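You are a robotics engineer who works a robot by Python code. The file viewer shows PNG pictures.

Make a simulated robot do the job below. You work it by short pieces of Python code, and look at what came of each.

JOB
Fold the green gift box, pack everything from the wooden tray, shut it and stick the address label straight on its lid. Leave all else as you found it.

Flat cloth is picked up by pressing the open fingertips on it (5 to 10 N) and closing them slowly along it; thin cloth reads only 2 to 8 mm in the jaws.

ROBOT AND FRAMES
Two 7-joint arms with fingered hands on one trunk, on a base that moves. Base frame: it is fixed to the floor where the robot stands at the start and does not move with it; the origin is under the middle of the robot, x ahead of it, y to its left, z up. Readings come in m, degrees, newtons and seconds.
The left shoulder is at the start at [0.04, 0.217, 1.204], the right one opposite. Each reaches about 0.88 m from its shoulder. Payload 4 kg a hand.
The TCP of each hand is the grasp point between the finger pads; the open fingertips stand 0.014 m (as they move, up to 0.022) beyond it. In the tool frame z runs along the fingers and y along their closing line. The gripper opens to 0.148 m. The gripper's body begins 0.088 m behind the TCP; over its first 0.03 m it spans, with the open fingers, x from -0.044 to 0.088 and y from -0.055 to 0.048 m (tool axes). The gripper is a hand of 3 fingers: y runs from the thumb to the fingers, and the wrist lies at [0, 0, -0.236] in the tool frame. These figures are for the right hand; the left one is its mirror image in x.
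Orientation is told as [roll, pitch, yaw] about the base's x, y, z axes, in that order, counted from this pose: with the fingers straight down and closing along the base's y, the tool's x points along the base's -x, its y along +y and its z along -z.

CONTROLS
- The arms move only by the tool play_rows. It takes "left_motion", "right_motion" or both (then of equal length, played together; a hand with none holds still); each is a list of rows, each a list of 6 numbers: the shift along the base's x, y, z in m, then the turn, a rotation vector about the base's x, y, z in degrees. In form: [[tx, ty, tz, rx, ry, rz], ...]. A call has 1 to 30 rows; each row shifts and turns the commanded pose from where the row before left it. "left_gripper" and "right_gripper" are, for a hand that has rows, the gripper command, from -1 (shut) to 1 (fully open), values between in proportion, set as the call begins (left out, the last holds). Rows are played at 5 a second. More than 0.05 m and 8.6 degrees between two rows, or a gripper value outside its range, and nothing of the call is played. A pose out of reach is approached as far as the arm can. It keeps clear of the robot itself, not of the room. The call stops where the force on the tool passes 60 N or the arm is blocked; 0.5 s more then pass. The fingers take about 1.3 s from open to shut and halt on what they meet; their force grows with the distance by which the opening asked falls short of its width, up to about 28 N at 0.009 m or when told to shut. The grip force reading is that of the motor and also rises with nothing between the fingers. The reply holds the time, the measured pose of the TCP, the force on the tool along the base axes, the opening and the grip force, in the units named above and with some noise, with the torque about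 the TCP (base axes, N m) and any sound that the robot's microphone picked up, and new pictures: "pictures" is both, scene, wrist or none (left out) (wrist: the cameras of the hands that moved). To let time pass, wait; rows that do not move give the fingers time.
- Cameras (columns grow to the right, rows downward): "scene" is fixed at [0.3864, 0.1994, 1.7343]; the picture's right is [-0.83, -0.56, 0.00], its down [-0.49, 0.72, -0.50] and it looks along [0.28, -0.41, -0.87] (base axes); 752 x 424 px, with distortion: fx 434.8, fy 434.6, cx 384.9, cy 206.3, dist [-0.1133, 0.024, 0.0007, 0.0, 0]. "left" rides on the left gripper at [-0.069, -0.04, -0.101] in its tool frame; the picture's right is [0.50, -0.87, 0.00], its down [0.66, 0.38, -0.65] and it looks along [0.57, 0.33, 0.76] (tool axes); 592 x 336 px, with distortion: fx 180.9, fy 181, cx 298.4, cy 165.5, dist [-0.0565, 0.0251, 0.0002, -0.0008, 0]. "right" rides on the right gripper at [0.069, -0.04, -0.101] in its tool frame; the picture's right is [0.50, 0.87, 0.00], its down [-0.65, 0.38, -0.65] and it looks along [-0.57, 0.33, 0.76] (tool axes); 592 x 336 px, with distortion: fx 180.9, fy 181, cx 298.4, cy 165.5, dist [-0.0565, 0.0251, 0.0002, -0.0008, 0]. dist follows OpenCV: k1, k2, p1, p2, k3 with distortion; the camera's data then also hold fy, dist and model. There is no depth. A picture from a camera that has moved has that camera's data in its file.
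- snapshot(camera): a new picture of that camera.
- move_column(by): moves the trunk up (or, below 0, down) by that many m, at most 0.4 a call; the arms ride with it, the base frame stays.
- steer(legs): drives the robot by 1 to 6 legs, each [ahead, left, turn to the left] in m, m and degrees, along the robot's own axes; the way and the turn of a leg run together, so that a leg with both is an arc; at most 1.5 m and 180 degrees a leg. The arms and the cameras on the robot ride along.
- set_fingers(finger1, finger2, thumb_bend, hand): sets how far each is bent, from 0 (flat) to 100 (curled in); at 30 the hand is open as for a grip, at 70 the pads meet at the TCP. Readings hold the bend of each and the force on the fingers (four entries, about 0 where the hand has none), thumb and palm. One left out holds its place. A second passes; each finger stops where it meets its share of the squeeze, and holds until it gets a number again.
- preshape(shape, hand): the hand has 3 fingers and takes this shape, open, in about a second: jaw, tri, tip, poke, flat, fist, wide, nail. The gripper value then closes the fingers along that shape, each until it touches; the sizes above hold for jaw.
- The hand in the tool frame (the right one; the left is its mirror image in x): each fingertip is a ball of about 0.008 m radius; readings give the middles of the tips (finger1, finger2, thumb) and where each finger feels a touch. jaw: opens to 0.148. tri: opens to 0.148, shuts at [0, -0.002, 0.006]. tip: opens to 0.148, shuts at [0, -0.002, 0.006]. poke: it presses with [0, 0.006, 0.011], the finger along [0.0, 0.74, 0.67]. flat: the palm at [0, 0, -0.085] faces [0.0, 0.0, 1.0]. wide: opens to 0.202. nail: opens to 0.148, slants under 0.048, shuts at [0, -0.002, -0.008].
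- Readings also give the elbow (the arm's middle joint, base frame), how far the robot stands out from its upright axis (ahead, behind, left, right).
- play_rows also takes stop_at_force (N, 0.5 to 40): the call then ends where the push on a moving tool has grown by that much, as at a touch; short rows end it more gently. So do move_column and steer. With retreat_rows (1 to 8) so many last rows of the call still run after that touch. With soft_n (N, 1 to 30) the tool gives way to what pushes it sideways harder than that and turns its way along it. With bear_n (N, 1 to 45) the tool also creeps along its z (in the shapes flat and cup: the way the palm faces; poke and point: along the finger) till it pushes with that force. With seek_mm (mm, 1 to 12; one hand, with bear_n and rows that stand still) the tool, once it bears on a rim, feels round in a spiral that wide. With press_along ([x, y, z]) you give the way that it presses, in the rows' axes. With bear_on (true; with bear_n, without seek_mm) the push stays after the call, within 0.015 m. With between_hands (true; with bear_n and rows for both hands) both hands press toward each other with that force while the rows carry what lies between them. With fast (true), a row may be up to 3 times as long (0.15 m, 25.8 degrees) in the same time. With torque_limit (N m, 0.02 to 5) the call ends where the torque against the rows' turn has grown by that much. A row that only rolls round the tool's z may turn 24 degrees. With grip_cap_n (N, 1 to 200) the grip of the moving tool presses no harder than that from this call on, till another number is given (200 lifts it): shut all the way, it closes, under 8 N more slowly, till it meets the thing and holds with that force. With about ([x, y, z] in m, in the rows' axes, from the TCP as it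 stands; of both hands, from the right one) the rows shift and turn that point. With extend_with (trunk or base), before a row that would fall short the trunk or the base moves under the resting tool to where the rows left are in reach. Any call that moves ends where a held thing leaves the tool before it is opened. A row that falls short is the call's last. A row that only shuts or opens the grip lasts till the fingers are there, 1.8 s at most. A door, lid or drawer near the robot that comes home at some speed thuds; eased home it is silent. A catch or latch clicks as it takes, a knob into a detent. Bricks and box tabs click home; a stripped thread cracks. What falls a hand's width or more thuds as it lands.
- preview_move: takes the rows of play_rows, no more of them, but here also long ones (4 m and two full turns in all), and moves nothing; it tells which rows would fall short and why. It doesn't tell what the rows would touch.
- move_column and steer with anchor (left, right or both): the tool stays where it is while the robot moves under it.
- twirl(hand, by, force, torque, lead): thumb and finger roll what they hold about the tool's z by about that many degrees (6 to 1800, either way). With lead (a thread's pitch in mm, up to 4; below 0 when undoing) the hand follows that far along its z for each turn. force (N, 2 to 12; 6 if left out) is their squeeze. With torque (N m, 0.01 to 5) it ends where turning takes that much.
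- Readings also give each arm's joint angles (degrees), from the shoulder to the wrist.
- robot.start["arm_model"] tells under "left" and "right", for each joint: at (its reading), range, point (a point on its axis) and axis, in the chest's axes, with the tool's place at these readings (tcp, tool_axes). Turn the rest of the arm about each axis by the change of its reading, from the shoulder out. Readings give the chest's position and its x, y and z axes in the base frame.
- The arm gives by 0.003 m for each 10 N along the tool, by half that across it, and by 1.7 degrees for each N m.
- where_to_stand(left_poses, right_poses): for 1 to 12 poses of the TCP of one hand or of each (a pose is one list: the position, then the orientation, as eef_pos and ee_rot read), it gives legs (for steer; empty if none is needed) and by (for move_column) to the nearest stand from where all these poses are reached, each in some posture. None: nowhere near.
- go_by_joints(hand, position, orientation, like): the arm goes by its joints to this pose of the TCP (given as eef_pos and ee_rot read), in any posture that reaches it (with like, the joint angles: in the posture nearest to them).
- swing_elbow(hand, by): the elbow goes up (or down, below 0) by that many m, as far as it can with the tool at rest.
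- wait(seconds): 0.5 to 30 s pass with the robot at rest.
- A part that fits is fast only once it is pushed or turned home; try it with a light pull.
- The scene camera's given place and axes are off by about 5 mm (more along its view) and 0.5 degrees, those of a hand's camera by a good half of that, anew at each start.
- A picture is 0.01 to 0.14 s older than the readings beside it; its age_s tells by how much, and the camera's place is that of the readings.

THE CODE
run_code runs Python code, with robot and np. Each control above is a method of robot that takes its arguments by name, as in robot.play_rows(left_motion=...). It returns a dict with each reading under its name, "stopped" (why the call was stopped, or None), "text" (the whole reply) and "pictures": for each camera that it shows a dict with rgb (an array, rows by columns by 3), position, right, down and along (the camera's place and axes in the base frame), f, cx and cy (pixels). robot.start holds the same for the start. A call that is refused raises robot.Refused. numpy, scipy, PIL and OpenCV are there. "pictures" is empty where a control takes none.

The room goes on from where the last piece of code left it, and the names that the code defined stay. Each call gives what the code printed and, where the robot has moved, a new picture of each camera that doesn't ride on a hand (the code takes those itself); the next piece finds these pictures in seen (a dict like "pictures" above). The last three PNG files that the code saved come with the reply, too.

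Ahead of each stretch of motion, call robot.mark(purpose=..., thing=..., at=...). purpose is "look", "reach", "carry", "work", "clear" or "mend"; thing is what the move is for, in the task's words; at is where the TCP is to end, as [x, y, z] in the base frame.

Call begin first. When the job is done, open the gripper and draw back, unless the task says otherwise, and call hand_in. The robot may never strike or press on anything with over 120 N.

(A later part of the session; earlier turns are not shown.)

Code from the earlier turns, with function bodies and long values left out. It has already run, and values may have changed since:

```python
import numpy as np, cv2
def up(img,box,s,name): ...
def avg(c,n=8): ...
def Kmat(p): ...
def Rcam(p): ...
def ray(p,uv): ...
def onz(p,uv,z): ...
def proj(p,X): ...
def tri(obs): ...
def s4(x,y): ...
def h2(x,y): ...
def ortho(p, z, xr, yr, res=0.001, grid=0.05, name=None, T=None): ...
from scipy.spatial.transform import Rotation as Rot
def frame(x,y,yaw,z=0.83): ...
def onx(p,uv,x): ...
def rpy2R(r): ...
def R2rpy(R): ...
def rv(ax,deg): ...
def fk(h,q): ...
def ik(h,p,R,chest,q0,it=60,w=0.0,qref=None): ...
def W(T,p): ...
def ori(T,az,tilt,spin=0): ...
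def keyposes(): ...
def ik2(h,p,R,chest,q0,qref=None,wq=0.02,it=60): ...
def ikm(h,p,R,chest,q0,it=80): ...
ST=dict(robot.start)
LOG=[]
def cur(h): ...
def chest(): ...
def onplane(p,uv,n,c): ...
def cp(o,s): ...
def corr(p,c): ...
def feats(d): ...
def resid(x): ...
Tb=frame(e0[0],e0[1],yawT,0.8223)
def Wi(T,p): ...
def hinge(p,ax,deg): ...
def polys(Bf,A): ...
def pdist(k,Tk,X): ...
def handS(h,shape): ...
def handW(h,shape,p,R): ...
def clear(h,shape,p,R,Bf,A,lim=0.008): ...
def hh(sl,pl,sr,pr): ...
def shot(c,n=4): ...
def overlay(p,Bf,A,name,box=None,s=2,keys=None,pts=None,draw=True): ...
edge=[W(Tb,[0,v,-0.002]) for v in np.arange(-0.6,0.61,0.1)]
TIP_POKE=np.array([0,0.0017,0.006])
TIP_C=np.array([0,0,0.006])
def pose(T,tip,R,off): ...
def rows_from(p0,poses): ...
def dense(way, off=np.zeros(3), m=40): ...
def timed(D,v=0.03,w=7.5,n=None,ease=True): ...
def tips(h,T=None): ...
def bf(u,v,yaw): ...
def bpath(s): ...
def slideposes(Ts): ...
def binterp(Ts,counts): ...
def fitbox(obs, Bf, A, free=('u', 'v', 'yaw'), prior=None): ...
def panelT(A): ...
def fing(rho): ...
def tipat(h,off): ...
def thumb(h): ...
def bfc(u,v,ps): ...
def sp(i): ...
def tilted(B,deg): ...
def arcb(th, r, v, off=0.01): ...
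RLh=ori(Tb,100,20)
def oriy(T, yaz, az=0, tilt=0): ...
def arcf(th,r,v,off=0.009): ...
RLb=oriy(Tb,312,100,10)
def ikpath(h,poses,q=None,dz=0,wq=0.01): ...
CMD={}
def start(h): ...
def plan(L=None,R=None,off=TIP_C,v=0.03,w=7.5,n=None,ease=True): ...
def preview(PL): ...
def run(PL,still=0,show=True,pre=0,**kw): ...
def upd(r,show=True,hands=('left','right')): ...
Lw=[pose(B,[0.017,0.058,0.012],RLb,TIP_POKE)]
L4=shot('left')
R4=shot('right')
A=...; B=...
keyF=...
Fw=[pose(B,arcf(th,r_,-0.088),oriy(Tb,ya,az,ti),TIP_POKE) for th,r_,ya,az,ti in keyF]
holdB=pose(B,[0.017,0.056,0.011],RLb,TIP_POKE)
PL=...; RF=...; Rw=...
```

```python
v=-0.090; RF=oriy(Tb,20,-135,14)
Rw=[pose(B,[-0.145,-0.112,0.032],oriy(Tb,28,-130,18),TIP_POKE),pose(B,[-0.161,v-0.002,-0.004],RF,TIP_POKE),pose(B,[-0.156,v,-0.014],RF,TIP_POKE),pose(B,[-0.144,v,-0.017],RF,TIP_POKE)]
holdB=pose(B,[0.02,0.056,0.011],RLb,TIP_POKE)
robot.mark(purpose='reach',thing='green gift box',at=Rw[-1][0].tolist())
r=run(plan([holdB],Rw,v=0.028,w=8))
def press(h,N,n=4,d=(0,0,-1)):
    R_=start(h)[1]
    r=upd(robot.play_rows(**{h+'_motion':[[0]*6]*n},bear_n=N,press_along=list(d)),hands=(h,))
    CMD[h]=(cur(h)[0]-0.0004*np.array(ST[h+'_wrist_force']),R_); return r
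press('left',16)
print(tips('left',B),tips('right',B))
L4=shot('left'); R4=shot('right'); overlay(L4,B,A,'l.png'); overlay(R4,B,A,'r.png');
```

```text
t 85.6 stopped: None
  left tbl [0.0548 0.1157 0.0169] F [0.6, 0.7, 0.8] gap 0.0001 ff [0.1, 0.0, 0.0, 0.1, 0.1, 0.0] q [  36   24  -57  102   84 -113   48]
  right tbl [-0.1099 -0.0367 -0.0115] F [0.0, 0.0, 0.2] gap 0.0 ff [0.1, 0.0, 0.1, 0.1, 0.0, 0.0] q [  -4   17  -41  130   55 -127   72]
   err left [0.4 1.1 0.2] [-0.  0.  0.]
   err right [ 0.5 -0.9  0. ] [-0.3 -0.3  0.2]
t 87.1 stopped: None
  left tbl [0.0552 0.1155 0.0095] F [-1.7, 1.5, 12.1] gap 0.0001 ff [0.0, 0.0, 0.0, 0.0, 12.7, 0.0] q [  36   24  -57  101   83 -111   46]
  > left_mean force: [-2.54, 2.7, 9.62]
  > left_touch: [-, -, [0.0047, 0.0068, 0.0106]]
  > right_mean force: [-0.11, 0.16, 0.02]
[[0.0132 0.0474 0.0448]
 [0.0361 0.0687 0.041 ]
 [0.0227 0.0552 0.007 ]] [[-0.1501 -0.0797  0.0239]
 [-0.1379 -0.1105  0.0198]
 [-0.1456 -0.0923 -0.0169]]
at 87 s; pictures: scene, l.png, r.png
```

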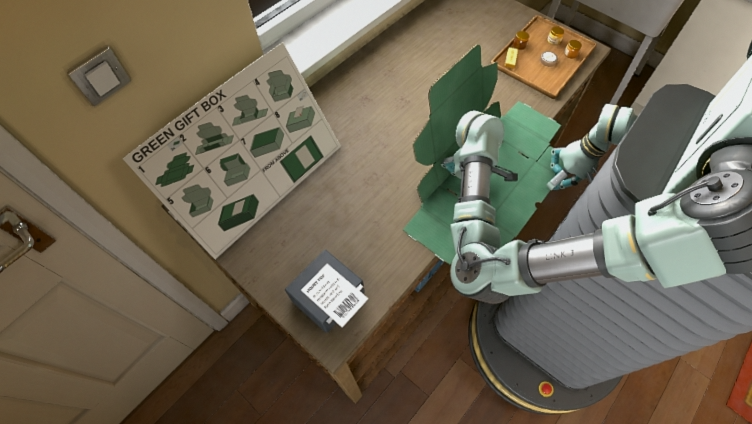

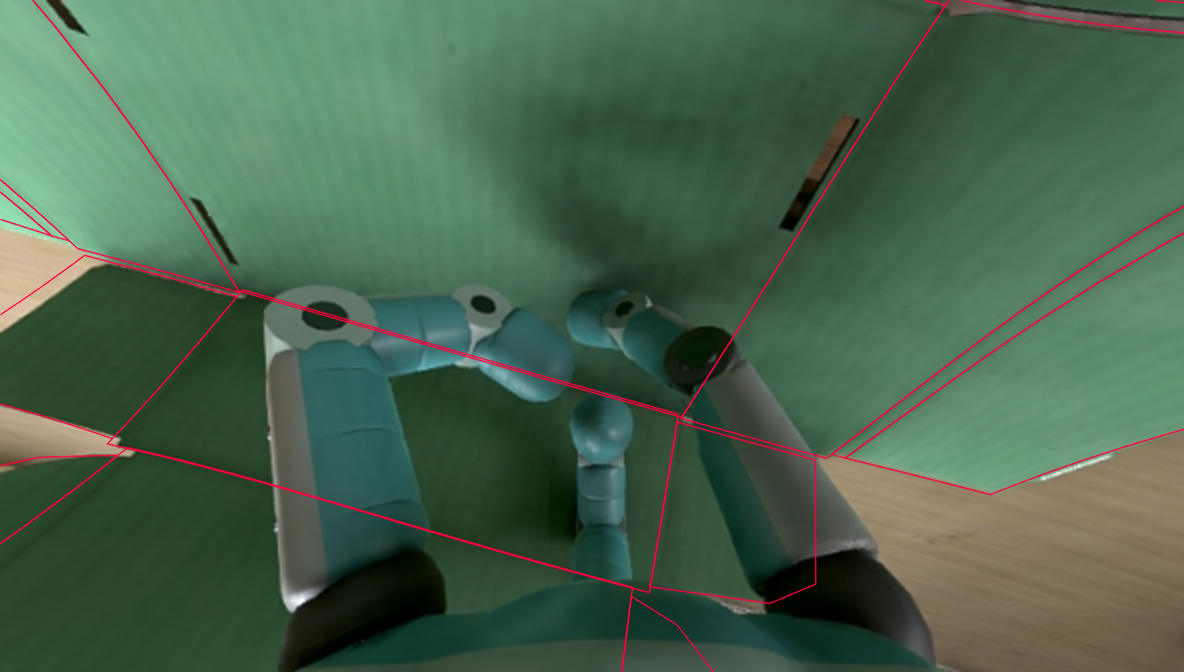

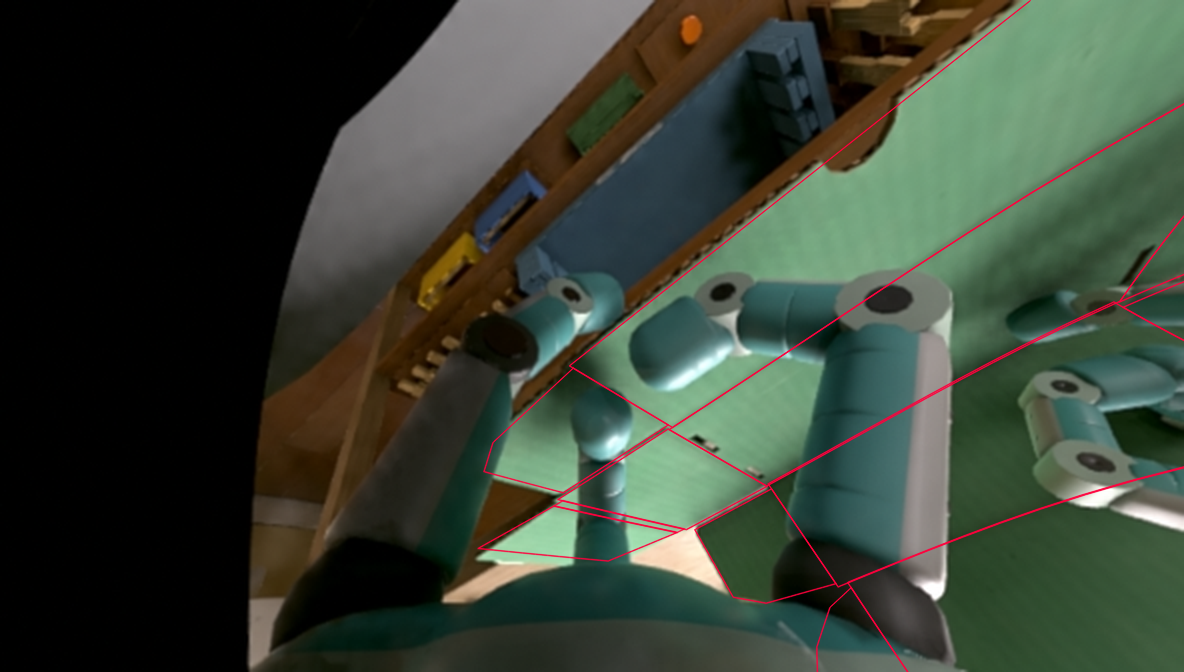

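```python
keyF=[(0,0.065,20,-135,14),(20,0.064,20,-135,15),(45,0.062,20,-130,17),(70,0.061,22,-124,19),(95,0.060,26,-118,20),(120,0.060,32,-110,20),(138,0.060,38,-100,20)]
Fw=[pose(B,arcf(th,r_,-0.09),oriy(Tb,ya,az,ti),TIP_POKE) for th,r_,ya,az,ti in keyF]
for k,x in zip(keyF,Fw): print(k[0],clear('right','poke',*x,B,dict(A,front=k[0]),0.006),hh('poke',cur('left'),'poke',x),[c for c in clear('left','poke',*cur('left'),B,dict(A,front=k[0]),0.008) if c[1] in('front','feL')])
preview(plan(None,Fw,v=0.014))
robot.mark(purpose='work',thing='green gift box',at=Fw[-1][0].tolist())
r=run(plan(None,Fw[:4],v=0.012))
A['front']=70
L4=shot('left'); R4=shot('right'); overlay(L4,B,A,'l.png'); overlay(R4,B,A,'r.png');
```

```text
0 [(-7, 'front', 'th3'), (0, 'front', 'thtip'), (5, 'feR', 'th3'), (6, 'front', 'th2')] (110, 'cam', 'f12') []
20 [(-3, 'front', 'th3'), (0, 'front', 'thtip')] (101, 'cam', 'f12') []
45 [(0, 'front', 'thtip'), (1, 'front', 'th3')] (92, 'cam', 'f12') []
70 [(0, 'front', 'thtip'), (3, 'front', 'th3')] (86, 'cam', 'f12') []
95 [(0, 'front', 'thtip'), (5, 'front', 'th3')] (83, 'cam', 'f12') []
120 [(0, 'front', 'thtip'), (5, 'front', 'th3')] (77, 'f12', 'f12') []
138 [(0, 'front', 'thtip'), (5, 'front', 'th3')] (66, 'f12', 'f12') [(7, 'front', 'th1'), (7, 'front', 'th2')]
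every row is in reach
t 89.6 stopped: None
  left tbl [0.0589 0.1128 0.0138] F [5.7, -4.0, 18.9] gap 0.0001 ff [0.0, 0.0, 0.1, 0.1, 17.7, 0.1] q [  36   24  -57  102   83 -111   46]
  right tbl [-0.0711 -0.0358  0.0576] F [-3.8, -0.1, -4.1] gap 0.0 ff [0.1, 0.0, 0.1, 0.0, 4.1, 0.0] q [   5   17  -35  136   79 -142   84]
  > left_touch: [-, -, [0.0057, 0.0035, 0.0139]]
  > right_touch: [-, -, [-0.001, 0.0055, 0.0037]]
   err right [-1.4  0.5 -0.9] [ 0.2  0.1 -0.2]
at 90 s; pictures: scene, l.png, r.png
```

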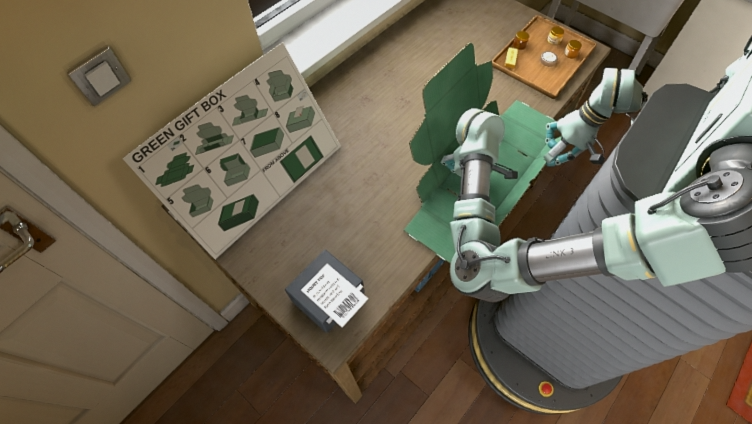

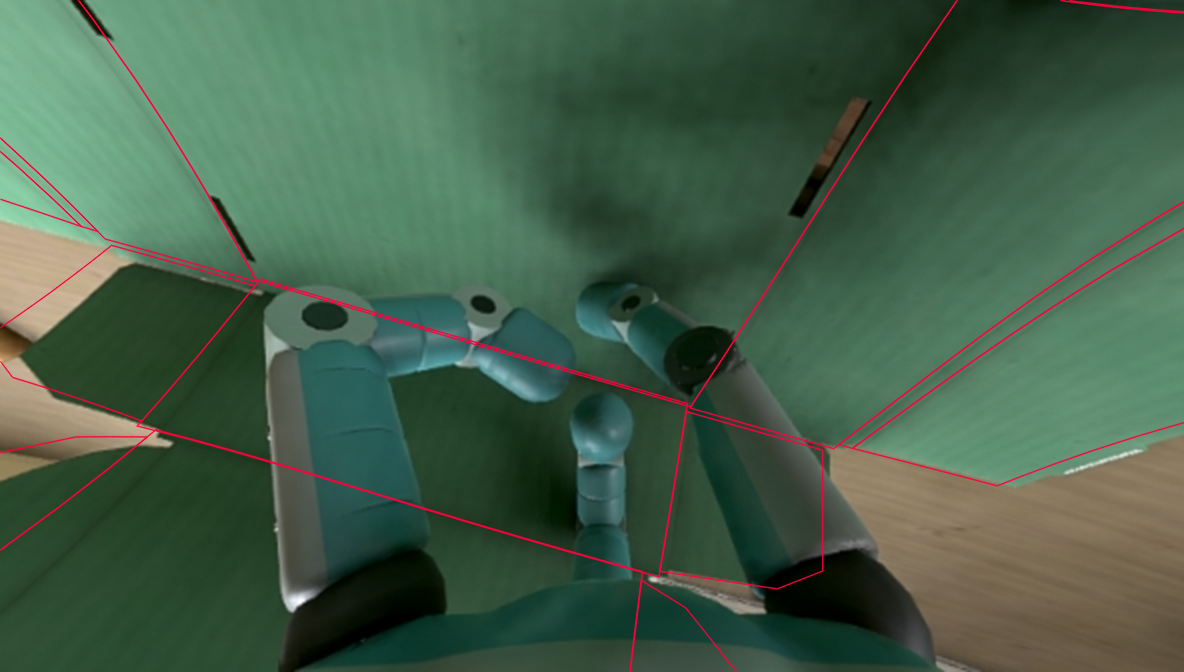

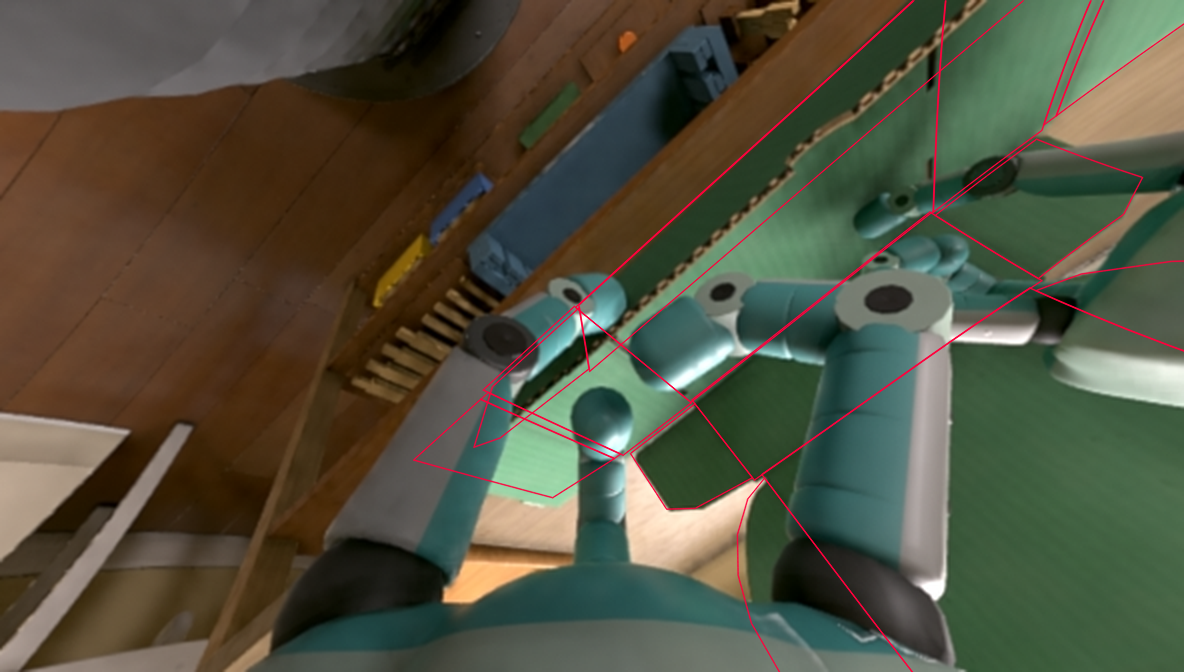

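```python
keyF=[(95,0.060,26,-118,20),(120,0.060,32,-110,20),(141,0.060,38,-100,20)]
Fw=[pose(B,arcf(th,r_,-0.09),oriy(Tb,ya,az,ti),TIP_POKE) for th,r_,ya,az,ti in keyF]
r=run(plan(None,Fw,v=0.014),still=2)
A['front']=138
L4=shot('left'); R4=shot('right'); overlay(L4,B,A,'l.png'); overlay(R4,B,A,'r.png');
```

```text
t 91.7 stopped: None
  left tbl [0.0589 0.1131 0.0135] F [6.0, -2.8, 16.3] gap 0.0001 ff [0.1, 0.0, 0.1, 0.1, 16.5, 0.1] q [  36   24  -57  102   83 -111   46]
  right tbl [-0.0002 -0.0352  0.0506] F [-4.2, 0.7, 2.4] gap 0.0 ff [0.0, 0.0, 0.0, 0.1, 4.2, 0.1] q [  16   17  -29  119   90 -135   59]
  > left_mean force: [5.43, -3.12, 16.38]
  > left_touch: [-, -, [0.0042, 0.002, 0.0133]]
  > right_mean force: [-4.3, 0.29, 1.97]
  > right_touch: [-, -, [-0.005, 0.0029, 0.0149]]
   err right [-1.7  1.7  1.6] [0.4 0.2 0.1]
at 92 s; pictures: scene, l.png, r.png
```

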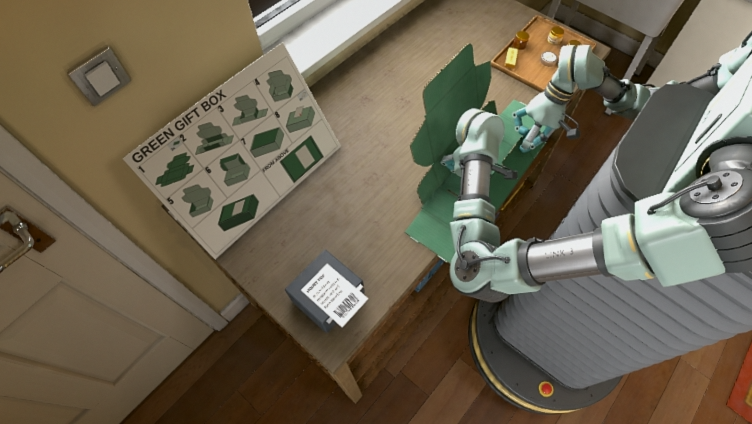

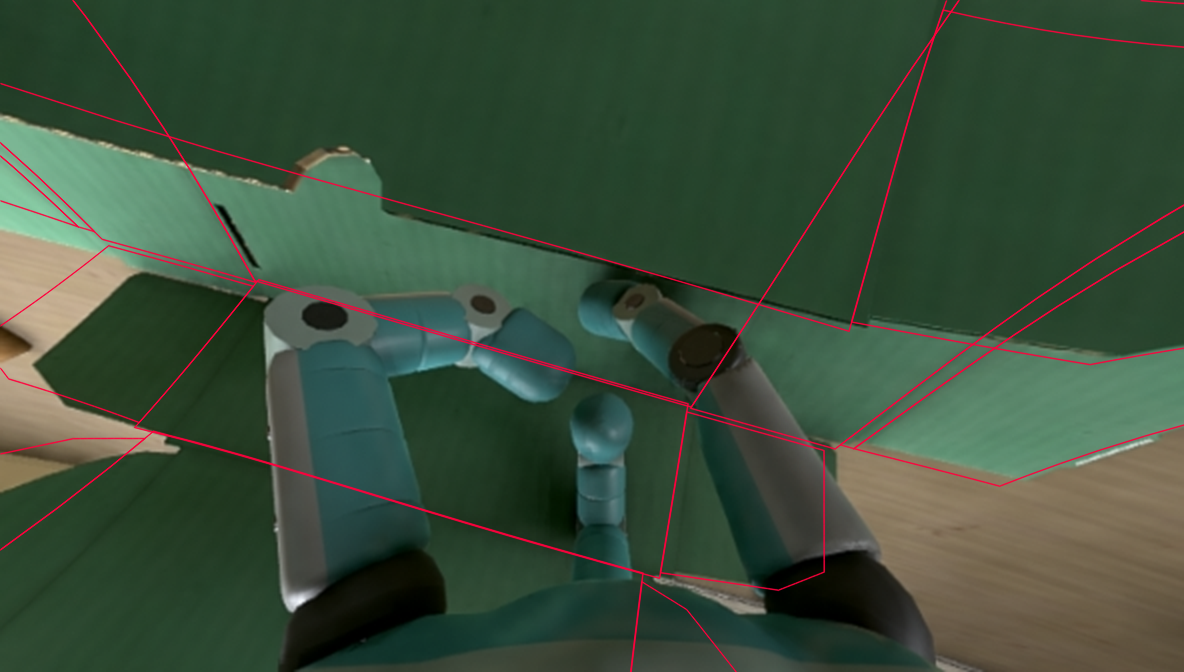

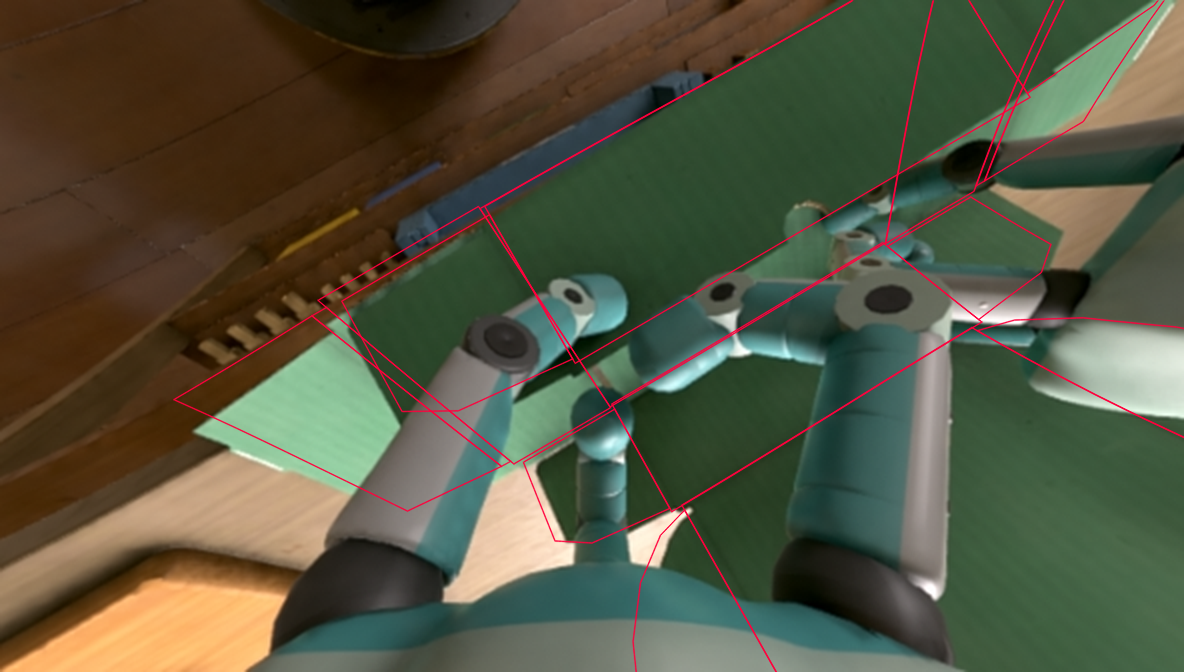

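```python
B,A=fitbox([(L4,h2(238,235),'base',(.039,-.1055)),(L4,h2(338,200),'front',(-.147,0)),(L4,h2(868,322),'front',(-.147,.108)),(L4,h2(35,367),'beR',(.129,-.178)),(L4,h2(175,447),'back',(.147,-.104)),(R4,h2(490,225),'base',(-.076,-.109)),(R4,h2(325,317),'base',(-.075,-.185)),(R4,h2(193,433),'iR',(-.068,-.262)),(R4,h2(805,238),'front',(-.147,0)),(R4,h2(688,512),'back',(.147,-.104))],B,dict(A,iR=0),('u','v','yaw','back','front'))
x=pose(B,arcf(141,0.060,-0.09),oriy(Tb,38,-100,20),TIP_POKE); print(Wi(Tb,x[0])-Wi(Tb,cur('right')[0]))
r=run(plan(None,[x],v=0.005),still=2)
for i in range(2):
    r=robot.wait(seconds=2); upd(r,False); print(r['time_s'],r['right_finger forces'],r.get('right_mean force'),r['right_wrist_force'],r['left_finger forces'])
```

```text
{'u': (0.0396, 0.0005), 'v': (0.056, 0.0004), 'yaw': (2.5, 0.2), 'back': (64.2, 1.1), 'front': (134.8, 0.7)} res [ 0.5  0.6  0.8 -0.6  0.5 -2.7  1.9 -0.7  1.5  0.9  2.5  0.2 -4.1 -0.1
  1.   2.2 -0.9  2.2  1.5  1.7]
[ 0.00898712 -0.00314966 -0.00161693]
t 92.9 stopped: None
  left tbl [0.0588 0.1149 0.0133] F [4.1, -2.6, 16.4] gap 0.0001 ff [0.0, 0.0, 0.0, 0.1, 16.1, 0.1] q [  36   24  -57  102   83 -112   46]
  right tbl [ 0.0073 -0.0367  0.0495] F [-5.3, 0.8, 2.8] gap 0.0 ff [0.0, 0.1, 0.0, 0.0, 5.8, 0.0] q [  16   16  -29  118   90 -134   58]
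  > left_mean force: [4.37, -2.28, 16.4]
  > left_touch: [-, -, [0.0049, 0.0021, 0.0144]]
  > right_mean force: [-5.14, 1.52, 3.13]
  > right_touch: [-, -, [-0.0047, 0.0002, 0.0161]]
   err right [-1.6  1.7  0.5] [ 0.5  0.3 -0. ]
94.9 [0.1, 0.0, 0.0, 0.1, 4.7, 0.1] [-4.78, 0.64, 2.4] [-4.1, -0.3, 2.7] [0.0, 0.0, 0.1, 0.1, 20.3, 0.0]
96.9 [0.1, 0.1, 0.1, 0.0, 4.6, 0.0] [-4.57, 0.64, 2.17] [-4.1, 0.8, 2.1] [0.1, 0.0, 0.0, 0.0, 17.4, 0.0]
at 97 s; pictures: scene
```

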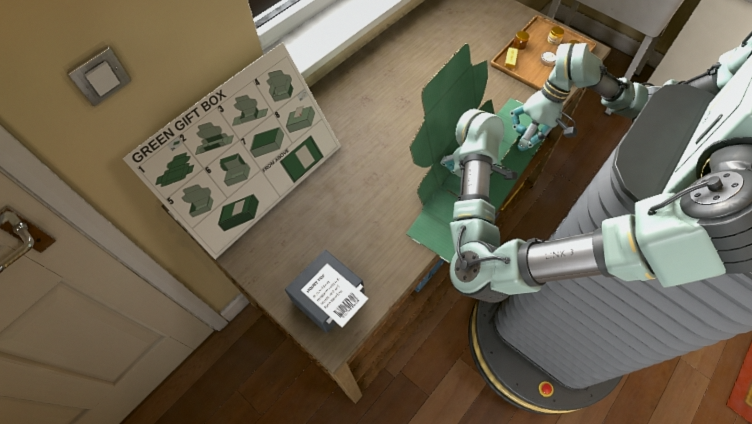

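```python
B=bf(0.042,0.056,4.0)
keyF=[(115,0.060,36,-108,19),(90,0.060,36,-115,19),(55,0.062,40,-115,18)]
Fw=[pose(B,arcf(th,r_,-0.092),oriy(Tb,ya,az,ti),TIP_POKE) for th,r_,ya,az,ti in keyF]
robot.mark(purpose='clear',thing='green gift box',at=Fw[-1][0].tolist())
PL=plan(None,Fw,v=0.018); preview(PL)
r=run(PL,still=1)
A['front']=68
L4=shot('left'); R4=shot('right'); S4=shot('scene'); overlay(L4,B,A,'l.png'); overlay(R4,B,A,'r.png',pts=edge); overlay(S4,B,A,'s.png',(380,20,620,270),4,pts=edge);
```

```text
every row is in reach
t 98.7 stopped: None
  left tbl [0.0583 0.1157 0.0138] F [1.6, -0.2, 18.6] gap 0.0001 ff [0.0, 0.0, 0.1, 0.1, 18.5, 0.0] q [  36   24  -57  102   83 -112   46]
  right tbl [-0.0715 -0.0462  0.0513] F [0.0, -0.4, 2.1] gap 0.0 ff [0.1, 1.5, 0.0, 0.1, 0.0, 0.0] q [   6   20  -34  135   82 -138   64]
  > left_touch: [-, -, [0.0052, 0.0022, 0.0136]]
  > right_touch: [-, [-0.0321, 0.0197, -0.0176], -]
   err right [-1.2  0.4  1.4] [ 0.5 -0.1 -0.1]
at 99 s; pictures: scene, l.png, r.png, s.png
```

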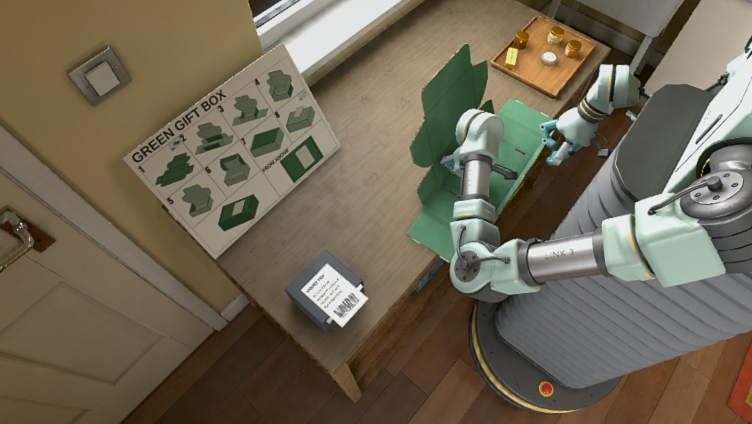

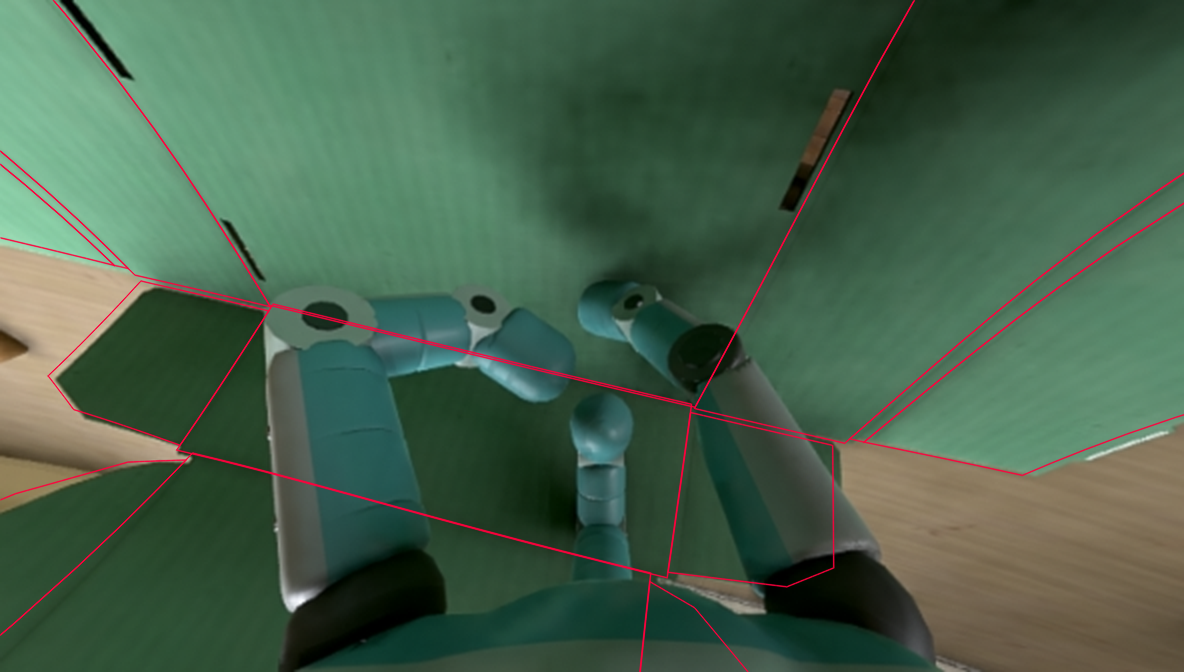

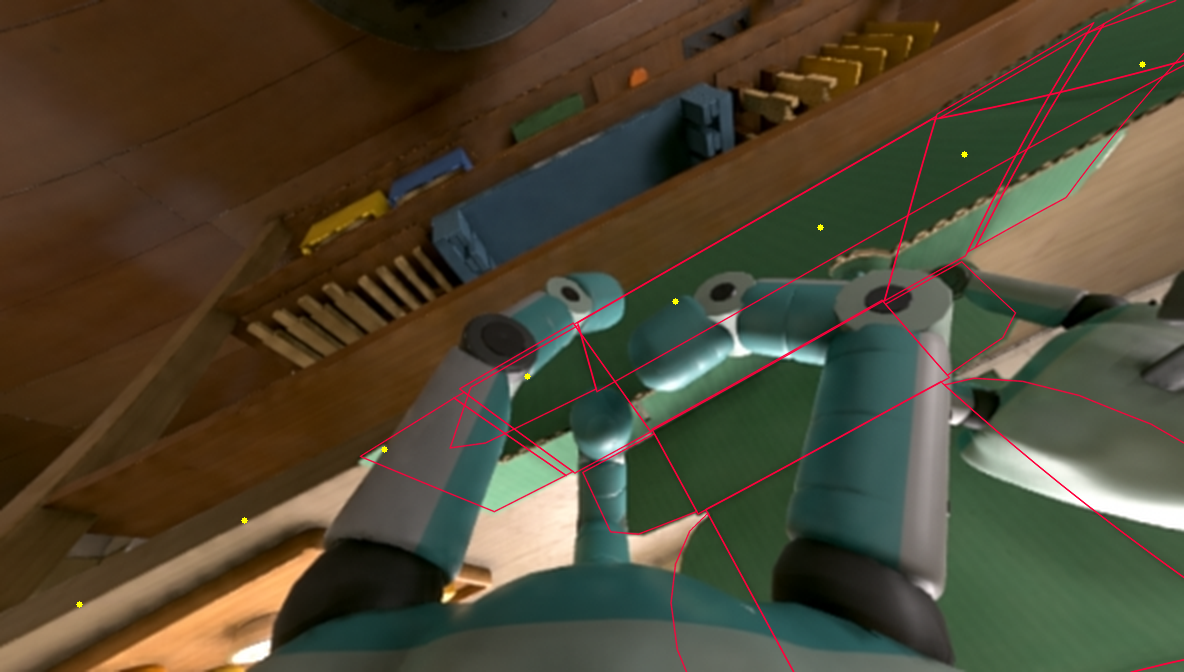

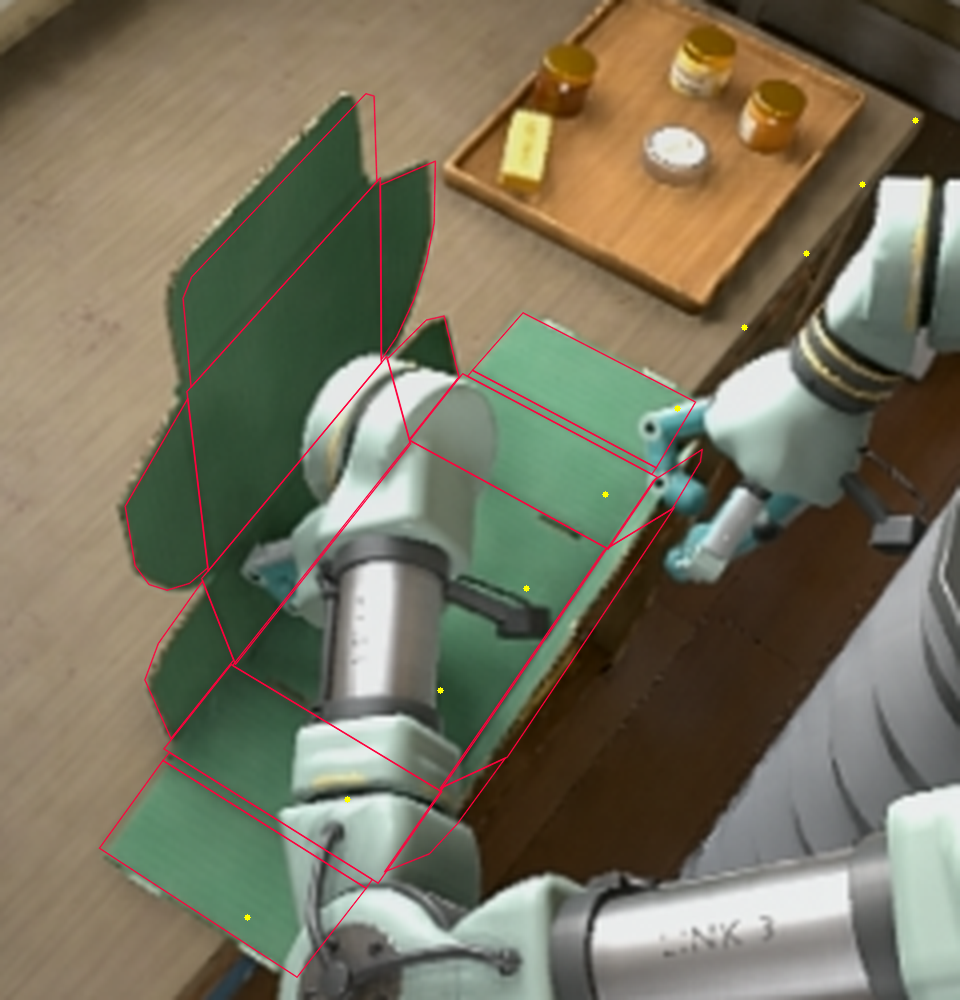

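```python
B,A=fitbox([(L4,h2(243,250),'base',(.039,-.1055)),(L4,h2(815,150),'base',(-.039,.1055)),(L4,h2(56,380),'beR',(.129,-.178)),(L4,h2(187,458),'back',(.147,-.104)),(R4,h2(868,272),'front',(-.147,0)),(R4,h2(703,513),'back',(.147,-.104)),(R4,h2(494,512),'iR',(.068,-.262)),(R4,h2(362,457),'iR',(-.068,-.262))],B,dict(A,iR=0),('u','v','yaw','back','front'))
print(Wi(Tb,W(B,[-.068,-.262,0])))
piv=W(B,[0.03,0.07,0]); Hn=np.eye(4); Hn[:3,:3]=rv([0,0,1],-5); Hn[:3,3]=piv-Hn[:3,:3]@piv; Bn=Hn@B
print(Wi(Tb,W(Bn,[-.068,-.262,0])))
RP=oriy(Tb,92,-135,18)
RLo=ori(Tb,90,38); holdO=pose(Bn,[0.012,-0.143,0.008],RLo,TIP_POKE)
def arci(ph,r,u,s=-1,off=0.009):
    t=np.radians(ph); return [u,s*(0.188+r*np.cos(t)+off*np.sin(t)),0.001*np.sin(t)-0.001+r*np.sin(t)-off*np.cos(t)]
for ph in [0,90,110,120,130]: print(ph,[c for c in clear('left','poke',*holdO,Bn,dict(A,iR=ph),0.012) if c[1] not in ('table','oR')])
keyI=[(0,0.062,-0.053,-90,55),(25,0.061,-0.053,-90,60),(55,0.060,-0.05,-90,60),(85,0.060,-0.042,-90,55),(105,0.060,-0.035,-90,50),(120,0.060,-0.03,-90,45)]
Iw=[pose(Bn,arci(ph,r_,u),ori(Tb,az,ti),TIP_POKE) for ph,r_,u,az,ti in keyI]
for k,x,q in zip(keyI,Iw,ikpath('right',Iw,np.array([20,45,-30,110,110,-90,-20.]))): print(k[0],clear('right','poke',*x,Bn,dict(A,iR=k[0]),0.008),hh('poke',holdO,'poke',x),q)
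print(ikpath('left',[holdO]))
```

```text
{'u': (0.0416, 0.0006), 'v': (0.0567, 0.0005), 'yaw': (4.4, 0.2), 'back': (64.2, 1.1), 'front': (78.7, 1.0)} res [ 1.   0.4  0.3 -1.4  0.9 -0.6  1.7  0.7  1.  -0.5 -0.1  2.1 -0.6  1.2
 -0.   0.1]
[-0.00590607 -0.20980746  0.        ]
[-0.03514201 -0.20224285  0.        ]
0 [(6, 'base', 'th2'), (8, 'base', 'th3'), (8, 'front', 'cam')]
90 [(6, 'base', 'th2'), (8, 'base', 'th3'), (8, 'front', 'cam')]
110 [(6, 'base', 'th2'), (8, 'base', 'th3'), (8, 'front', 'cam')]
120 [(6, 'base', 'th2'), (8, 'base', 'th3'), (8, 'front', 'cam'), (8, 'iR', 'f12'), (8, 'iR', 'f22')]
130 [(-4, 'iR', 'f12'), (-3, 'iR', 'f22'), (4, 'iR', 'f13'), (4, 'iR', 'f23'), (6, 'base', 'th2'), (8, 'base', 'th3'), (8, 'front', 'cam'), (10, 'iR', 'f11'), (11, 'iR', 'f21')]
0 [(0, 'iR', 'th3'), (0, 'iR', 'thtip')] (110, 'thtip', 'f23') ([7, 48, -29, 85, 129, -79, -74], 0.0, 0, [-0.02, -0.39, 0.13])
25 [(-1, 'iR', 'thtip'), (3, 'iR', 'th3')] (100, 'f13', 'thtip') ([5, 47, -24, 86, 134, -84, -73], 0.0, 0, [-0.02, -0.4, 0.14])
55 [(-1, 'iR', 'thtip'), (5, 'iR', 'th3')] (78, 'f12', 'thtip') ([6, 48, -24, 92, 132, -82, -67], 0.0, 0, [-0.02, -0.38, 0.16])
85 [(-2, 'iR', 'thtip'), (5, 'iR', 'th3')] (49, 'f12', 'thtip') ([8, 47, -24, 100, 122, -82, -54], 0.0, 0, [-0.01, -0.34, 0.2])
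105 [(-2, 'iR', 'thtip'), (4, 'iR', 'th3')] (28, 'f12', 'thtip') ([10, 44, -25, 105, 114, -84, -44], 0.0, 0, [-0.0, -0.31, 0.21])
120 [(-3, 'iR', 'thtip'), (3, 'iR', 'th3')] (12, 'f12', 'thtip') ([13, 41, -26, 107, 107, -89, -35], 0.0, 0, [0.0, -0.28, 0.23])
[([43, 13, -73, 87, 80, -65, -12], 0.0, 0, [0.05, 0.07, 0.2])]
at 99 s; pictures: none, as the robot has not moved
```

```python
Rw=[pose(B,[-0.125,-0.11,0.085],oriy(Tb,45,-118,18),TIP_POKE),pose(B,[-0.06,-0.205,0.085],oriy(Tb,68,-125,18),TIP_POKE),pose(B,[0.07,-0.24,0.035],RP,TIP_POKE),pose(B,[0.083,-0.24,0.010],RP,TIP_POKE)]
Lw=[(cur('left')[0]+[-0.003,0,0.018],start('left')[1]),pose(B,[0.012,-0.03,0.042],oriy(Tb,285,95,24),TIP_POKE),pose(Bn,[0.014,-0.115,0.035],ori(Tb,90,35),TIP_POKE)]
PL=plan(Lw,Rw,v=0.033); preview(PL)
for h in PL:
    for i,x in enumerate(PL[h]): 
        c=clear(h,'poke',*x,B,A,0.007)
        if c: print(h,i,c)
print([hh('poke',a,'poke',b)[0] for a,b in zip(PL['left'],PL['right'])])
robot.mark(purpose='mend',thing='green gift box',at=Rw[-1][0].tolist())
r=run(PL)
press('right',4,3)
print(tips('left',B),tips('right',B))
L4=shot('left'); R4=shot('right'); S4=shot('scene'); overlay(L4,B,A,'l.png'); overlay(R4,B,A,'r.png',pts=edge); overlay(S4,B,A,'s.png',(380,20,620,270),4,pts=edge);
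```

```text
every row is in reach
left 0 [(3, 'base', 'thtip'), (6, 'table', 'thtip'), (7, 'base', 'th3')]
right 11 [(5, 'table', 'thtip')]
[111, 131, 152, 153, 151, 145, 134, 127, 120, 116, 99, 89]
t 102.5 stopped: None
  left tbl [ 0.047 -0.052  0.039] F [-0.2, 1.1, -0.4] gap 0.0001 ff [0.0, 0.1, 0.1, 0.0, 0.0, 0.0] q [ 32  11 -53  95  80 -91  -8]
  right tbl [ 0.1416 -0.1773  0.0124] F [0.9, -0.2, -0.9] gap 0.0 ff [0.0, 0.0, 0.1, 0.0, 0.0, 0.0] q [  22   20  -15   95   71 -116  -34]
   err left [-1.3 -0.8  0. ] [-0.1  0.  -0.1]
   err right [-0.1  1.9 -3. ] [-0.6  0.  -0.3]
t 103.5 stopped: None
  right tbl [ 0.1415 -0.1786  0.0103] F [-0.2, -1.4, 1.9] gap 0.0 ff [0.0, 0.0, 0.1, 0.0, 2.3, 0.1] q [  22   20  -15   94   70 -114  -35]
  > left_mean force: [-0.2, 0.34, -0.14]
  > right_mean force: [0.09, 0.1, 0.31]
  > right_touch: [-, -, [0.0047, 0.0021, 0.0141]]
[[-0.0178 -0.0966  0.0715]
 [ 0.0135 -0.0989  0.0704]
 [-0.0037 -0.1119  0.0345]] [[ 0.0575 -0.2389  0.0393]
 [ 0.0908 -0.2402  0.0468]
 [ 0.0832 -0.2404  0.0063]]
at 103 s; pictures: scene, l.png, r.png, s.png
```

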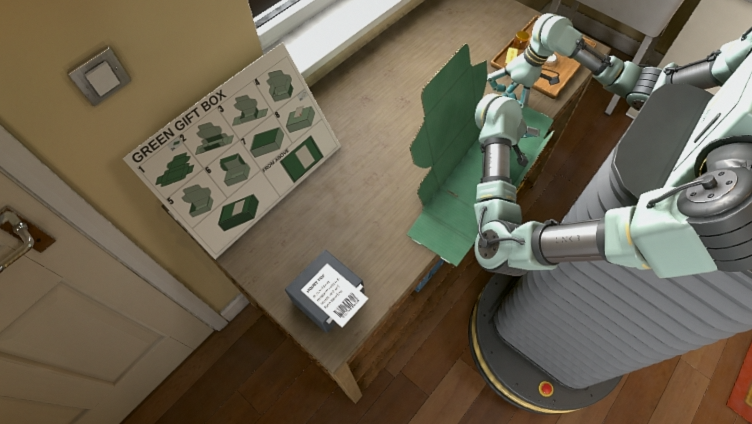

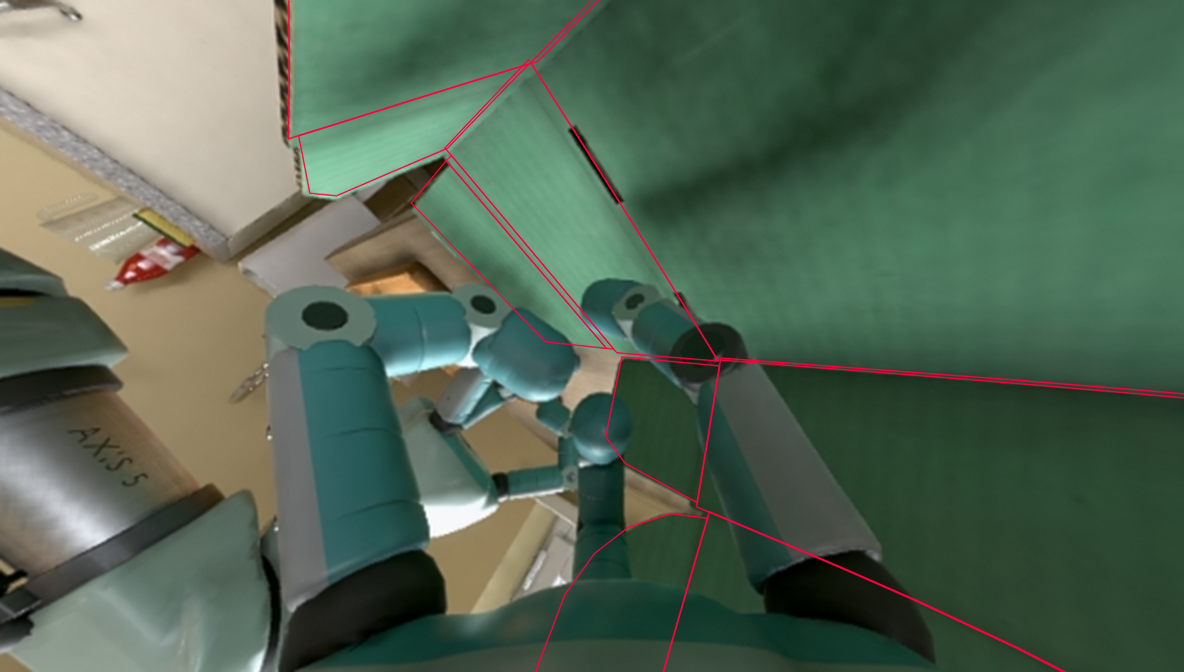

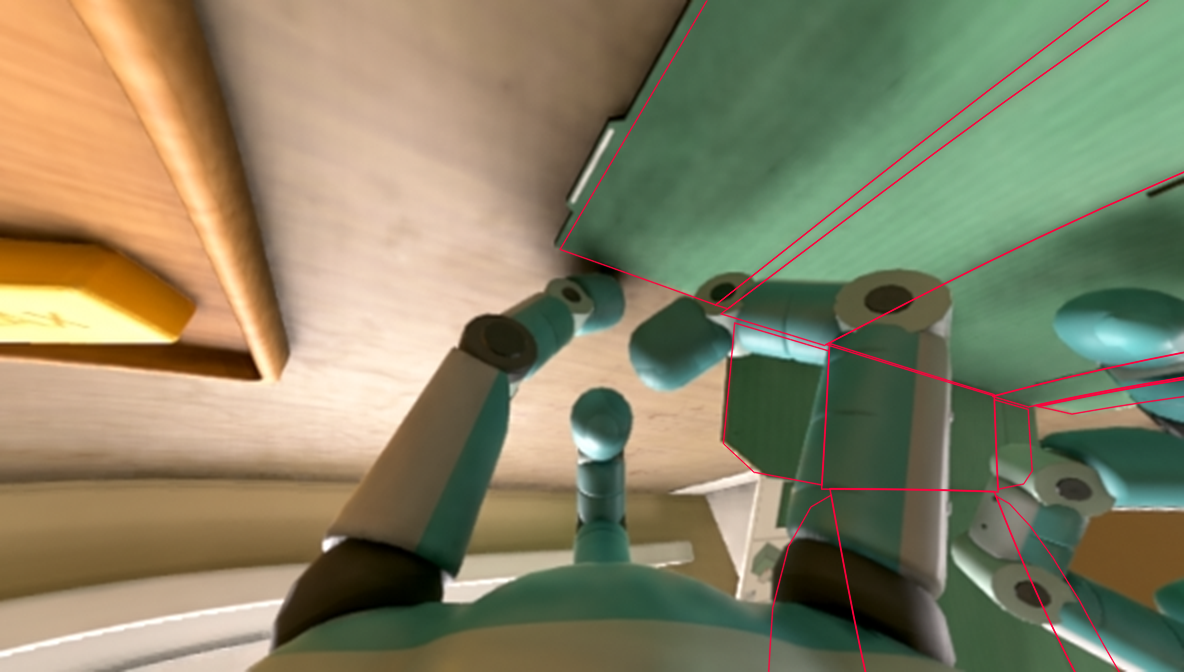

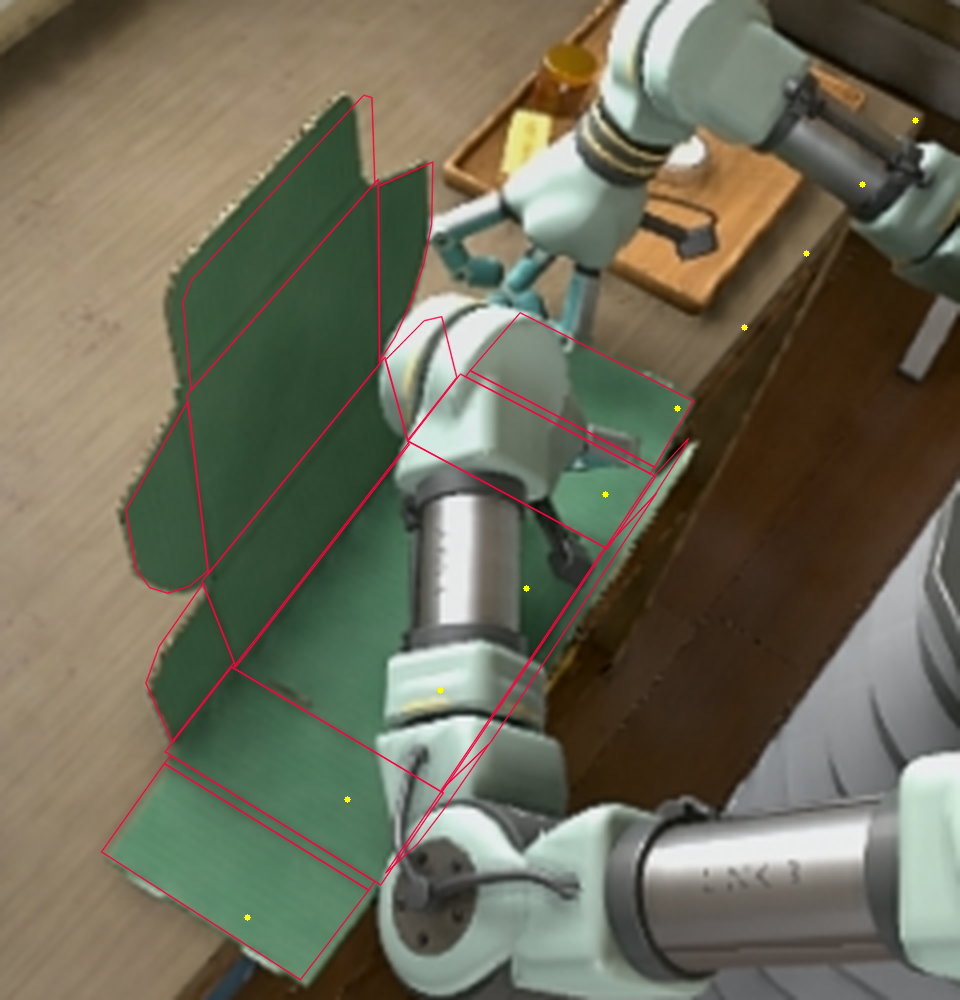

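```python
zr=Wi(B,tipat('right',TIP_POKE))[2]
x=pose(Bn,[0.0735,-0.24,zr],start('right')[1],TIP_POKE)
robot.mark(purpose='mend',thing='green gift box',at=x[0].tolist())
r=run(plan(None,[x],v=0.009),bear_n=4,press_along=[0,0,-1])
L4=shot('left'); R4=shot('right'); S4=shot('scene'); overlay(L4,Bn,A,'l.png'); overlay(R4,Bn,A,'r.png',pts=edge); overlay(S4,Bn,A,'s.png',(380,20,620,270),4,pts=edge);
```

```text
t 105.3 stopped: None
  left tbl [ 0.047  -0.0517  0.0389] F [-0.5, 0.0, -0.3] gap 0.0001 ff [0.0, 0.0, 0.0, 0.0, 0.1, 0.1] q [ 32  11 -53  95  80 -91  -8]
  right tbl [ 0.107  -0.1836  0.012 ] F [1.4, 0.5, 4.2] gap 0.0 ff [0.0, 0.0, 0.1, 0.0, 4.7, 0.0] q [  16   22  -15  102   73 -116  -32]
  > right_touch: [-, -, [0.0053, 0.0021, 0.0144]]
   err right [1.7 0.9 1.7] [ 0.3 -0.2  0.1]
at 105 s; pictures: scene, l.png, r.png, s.png
```

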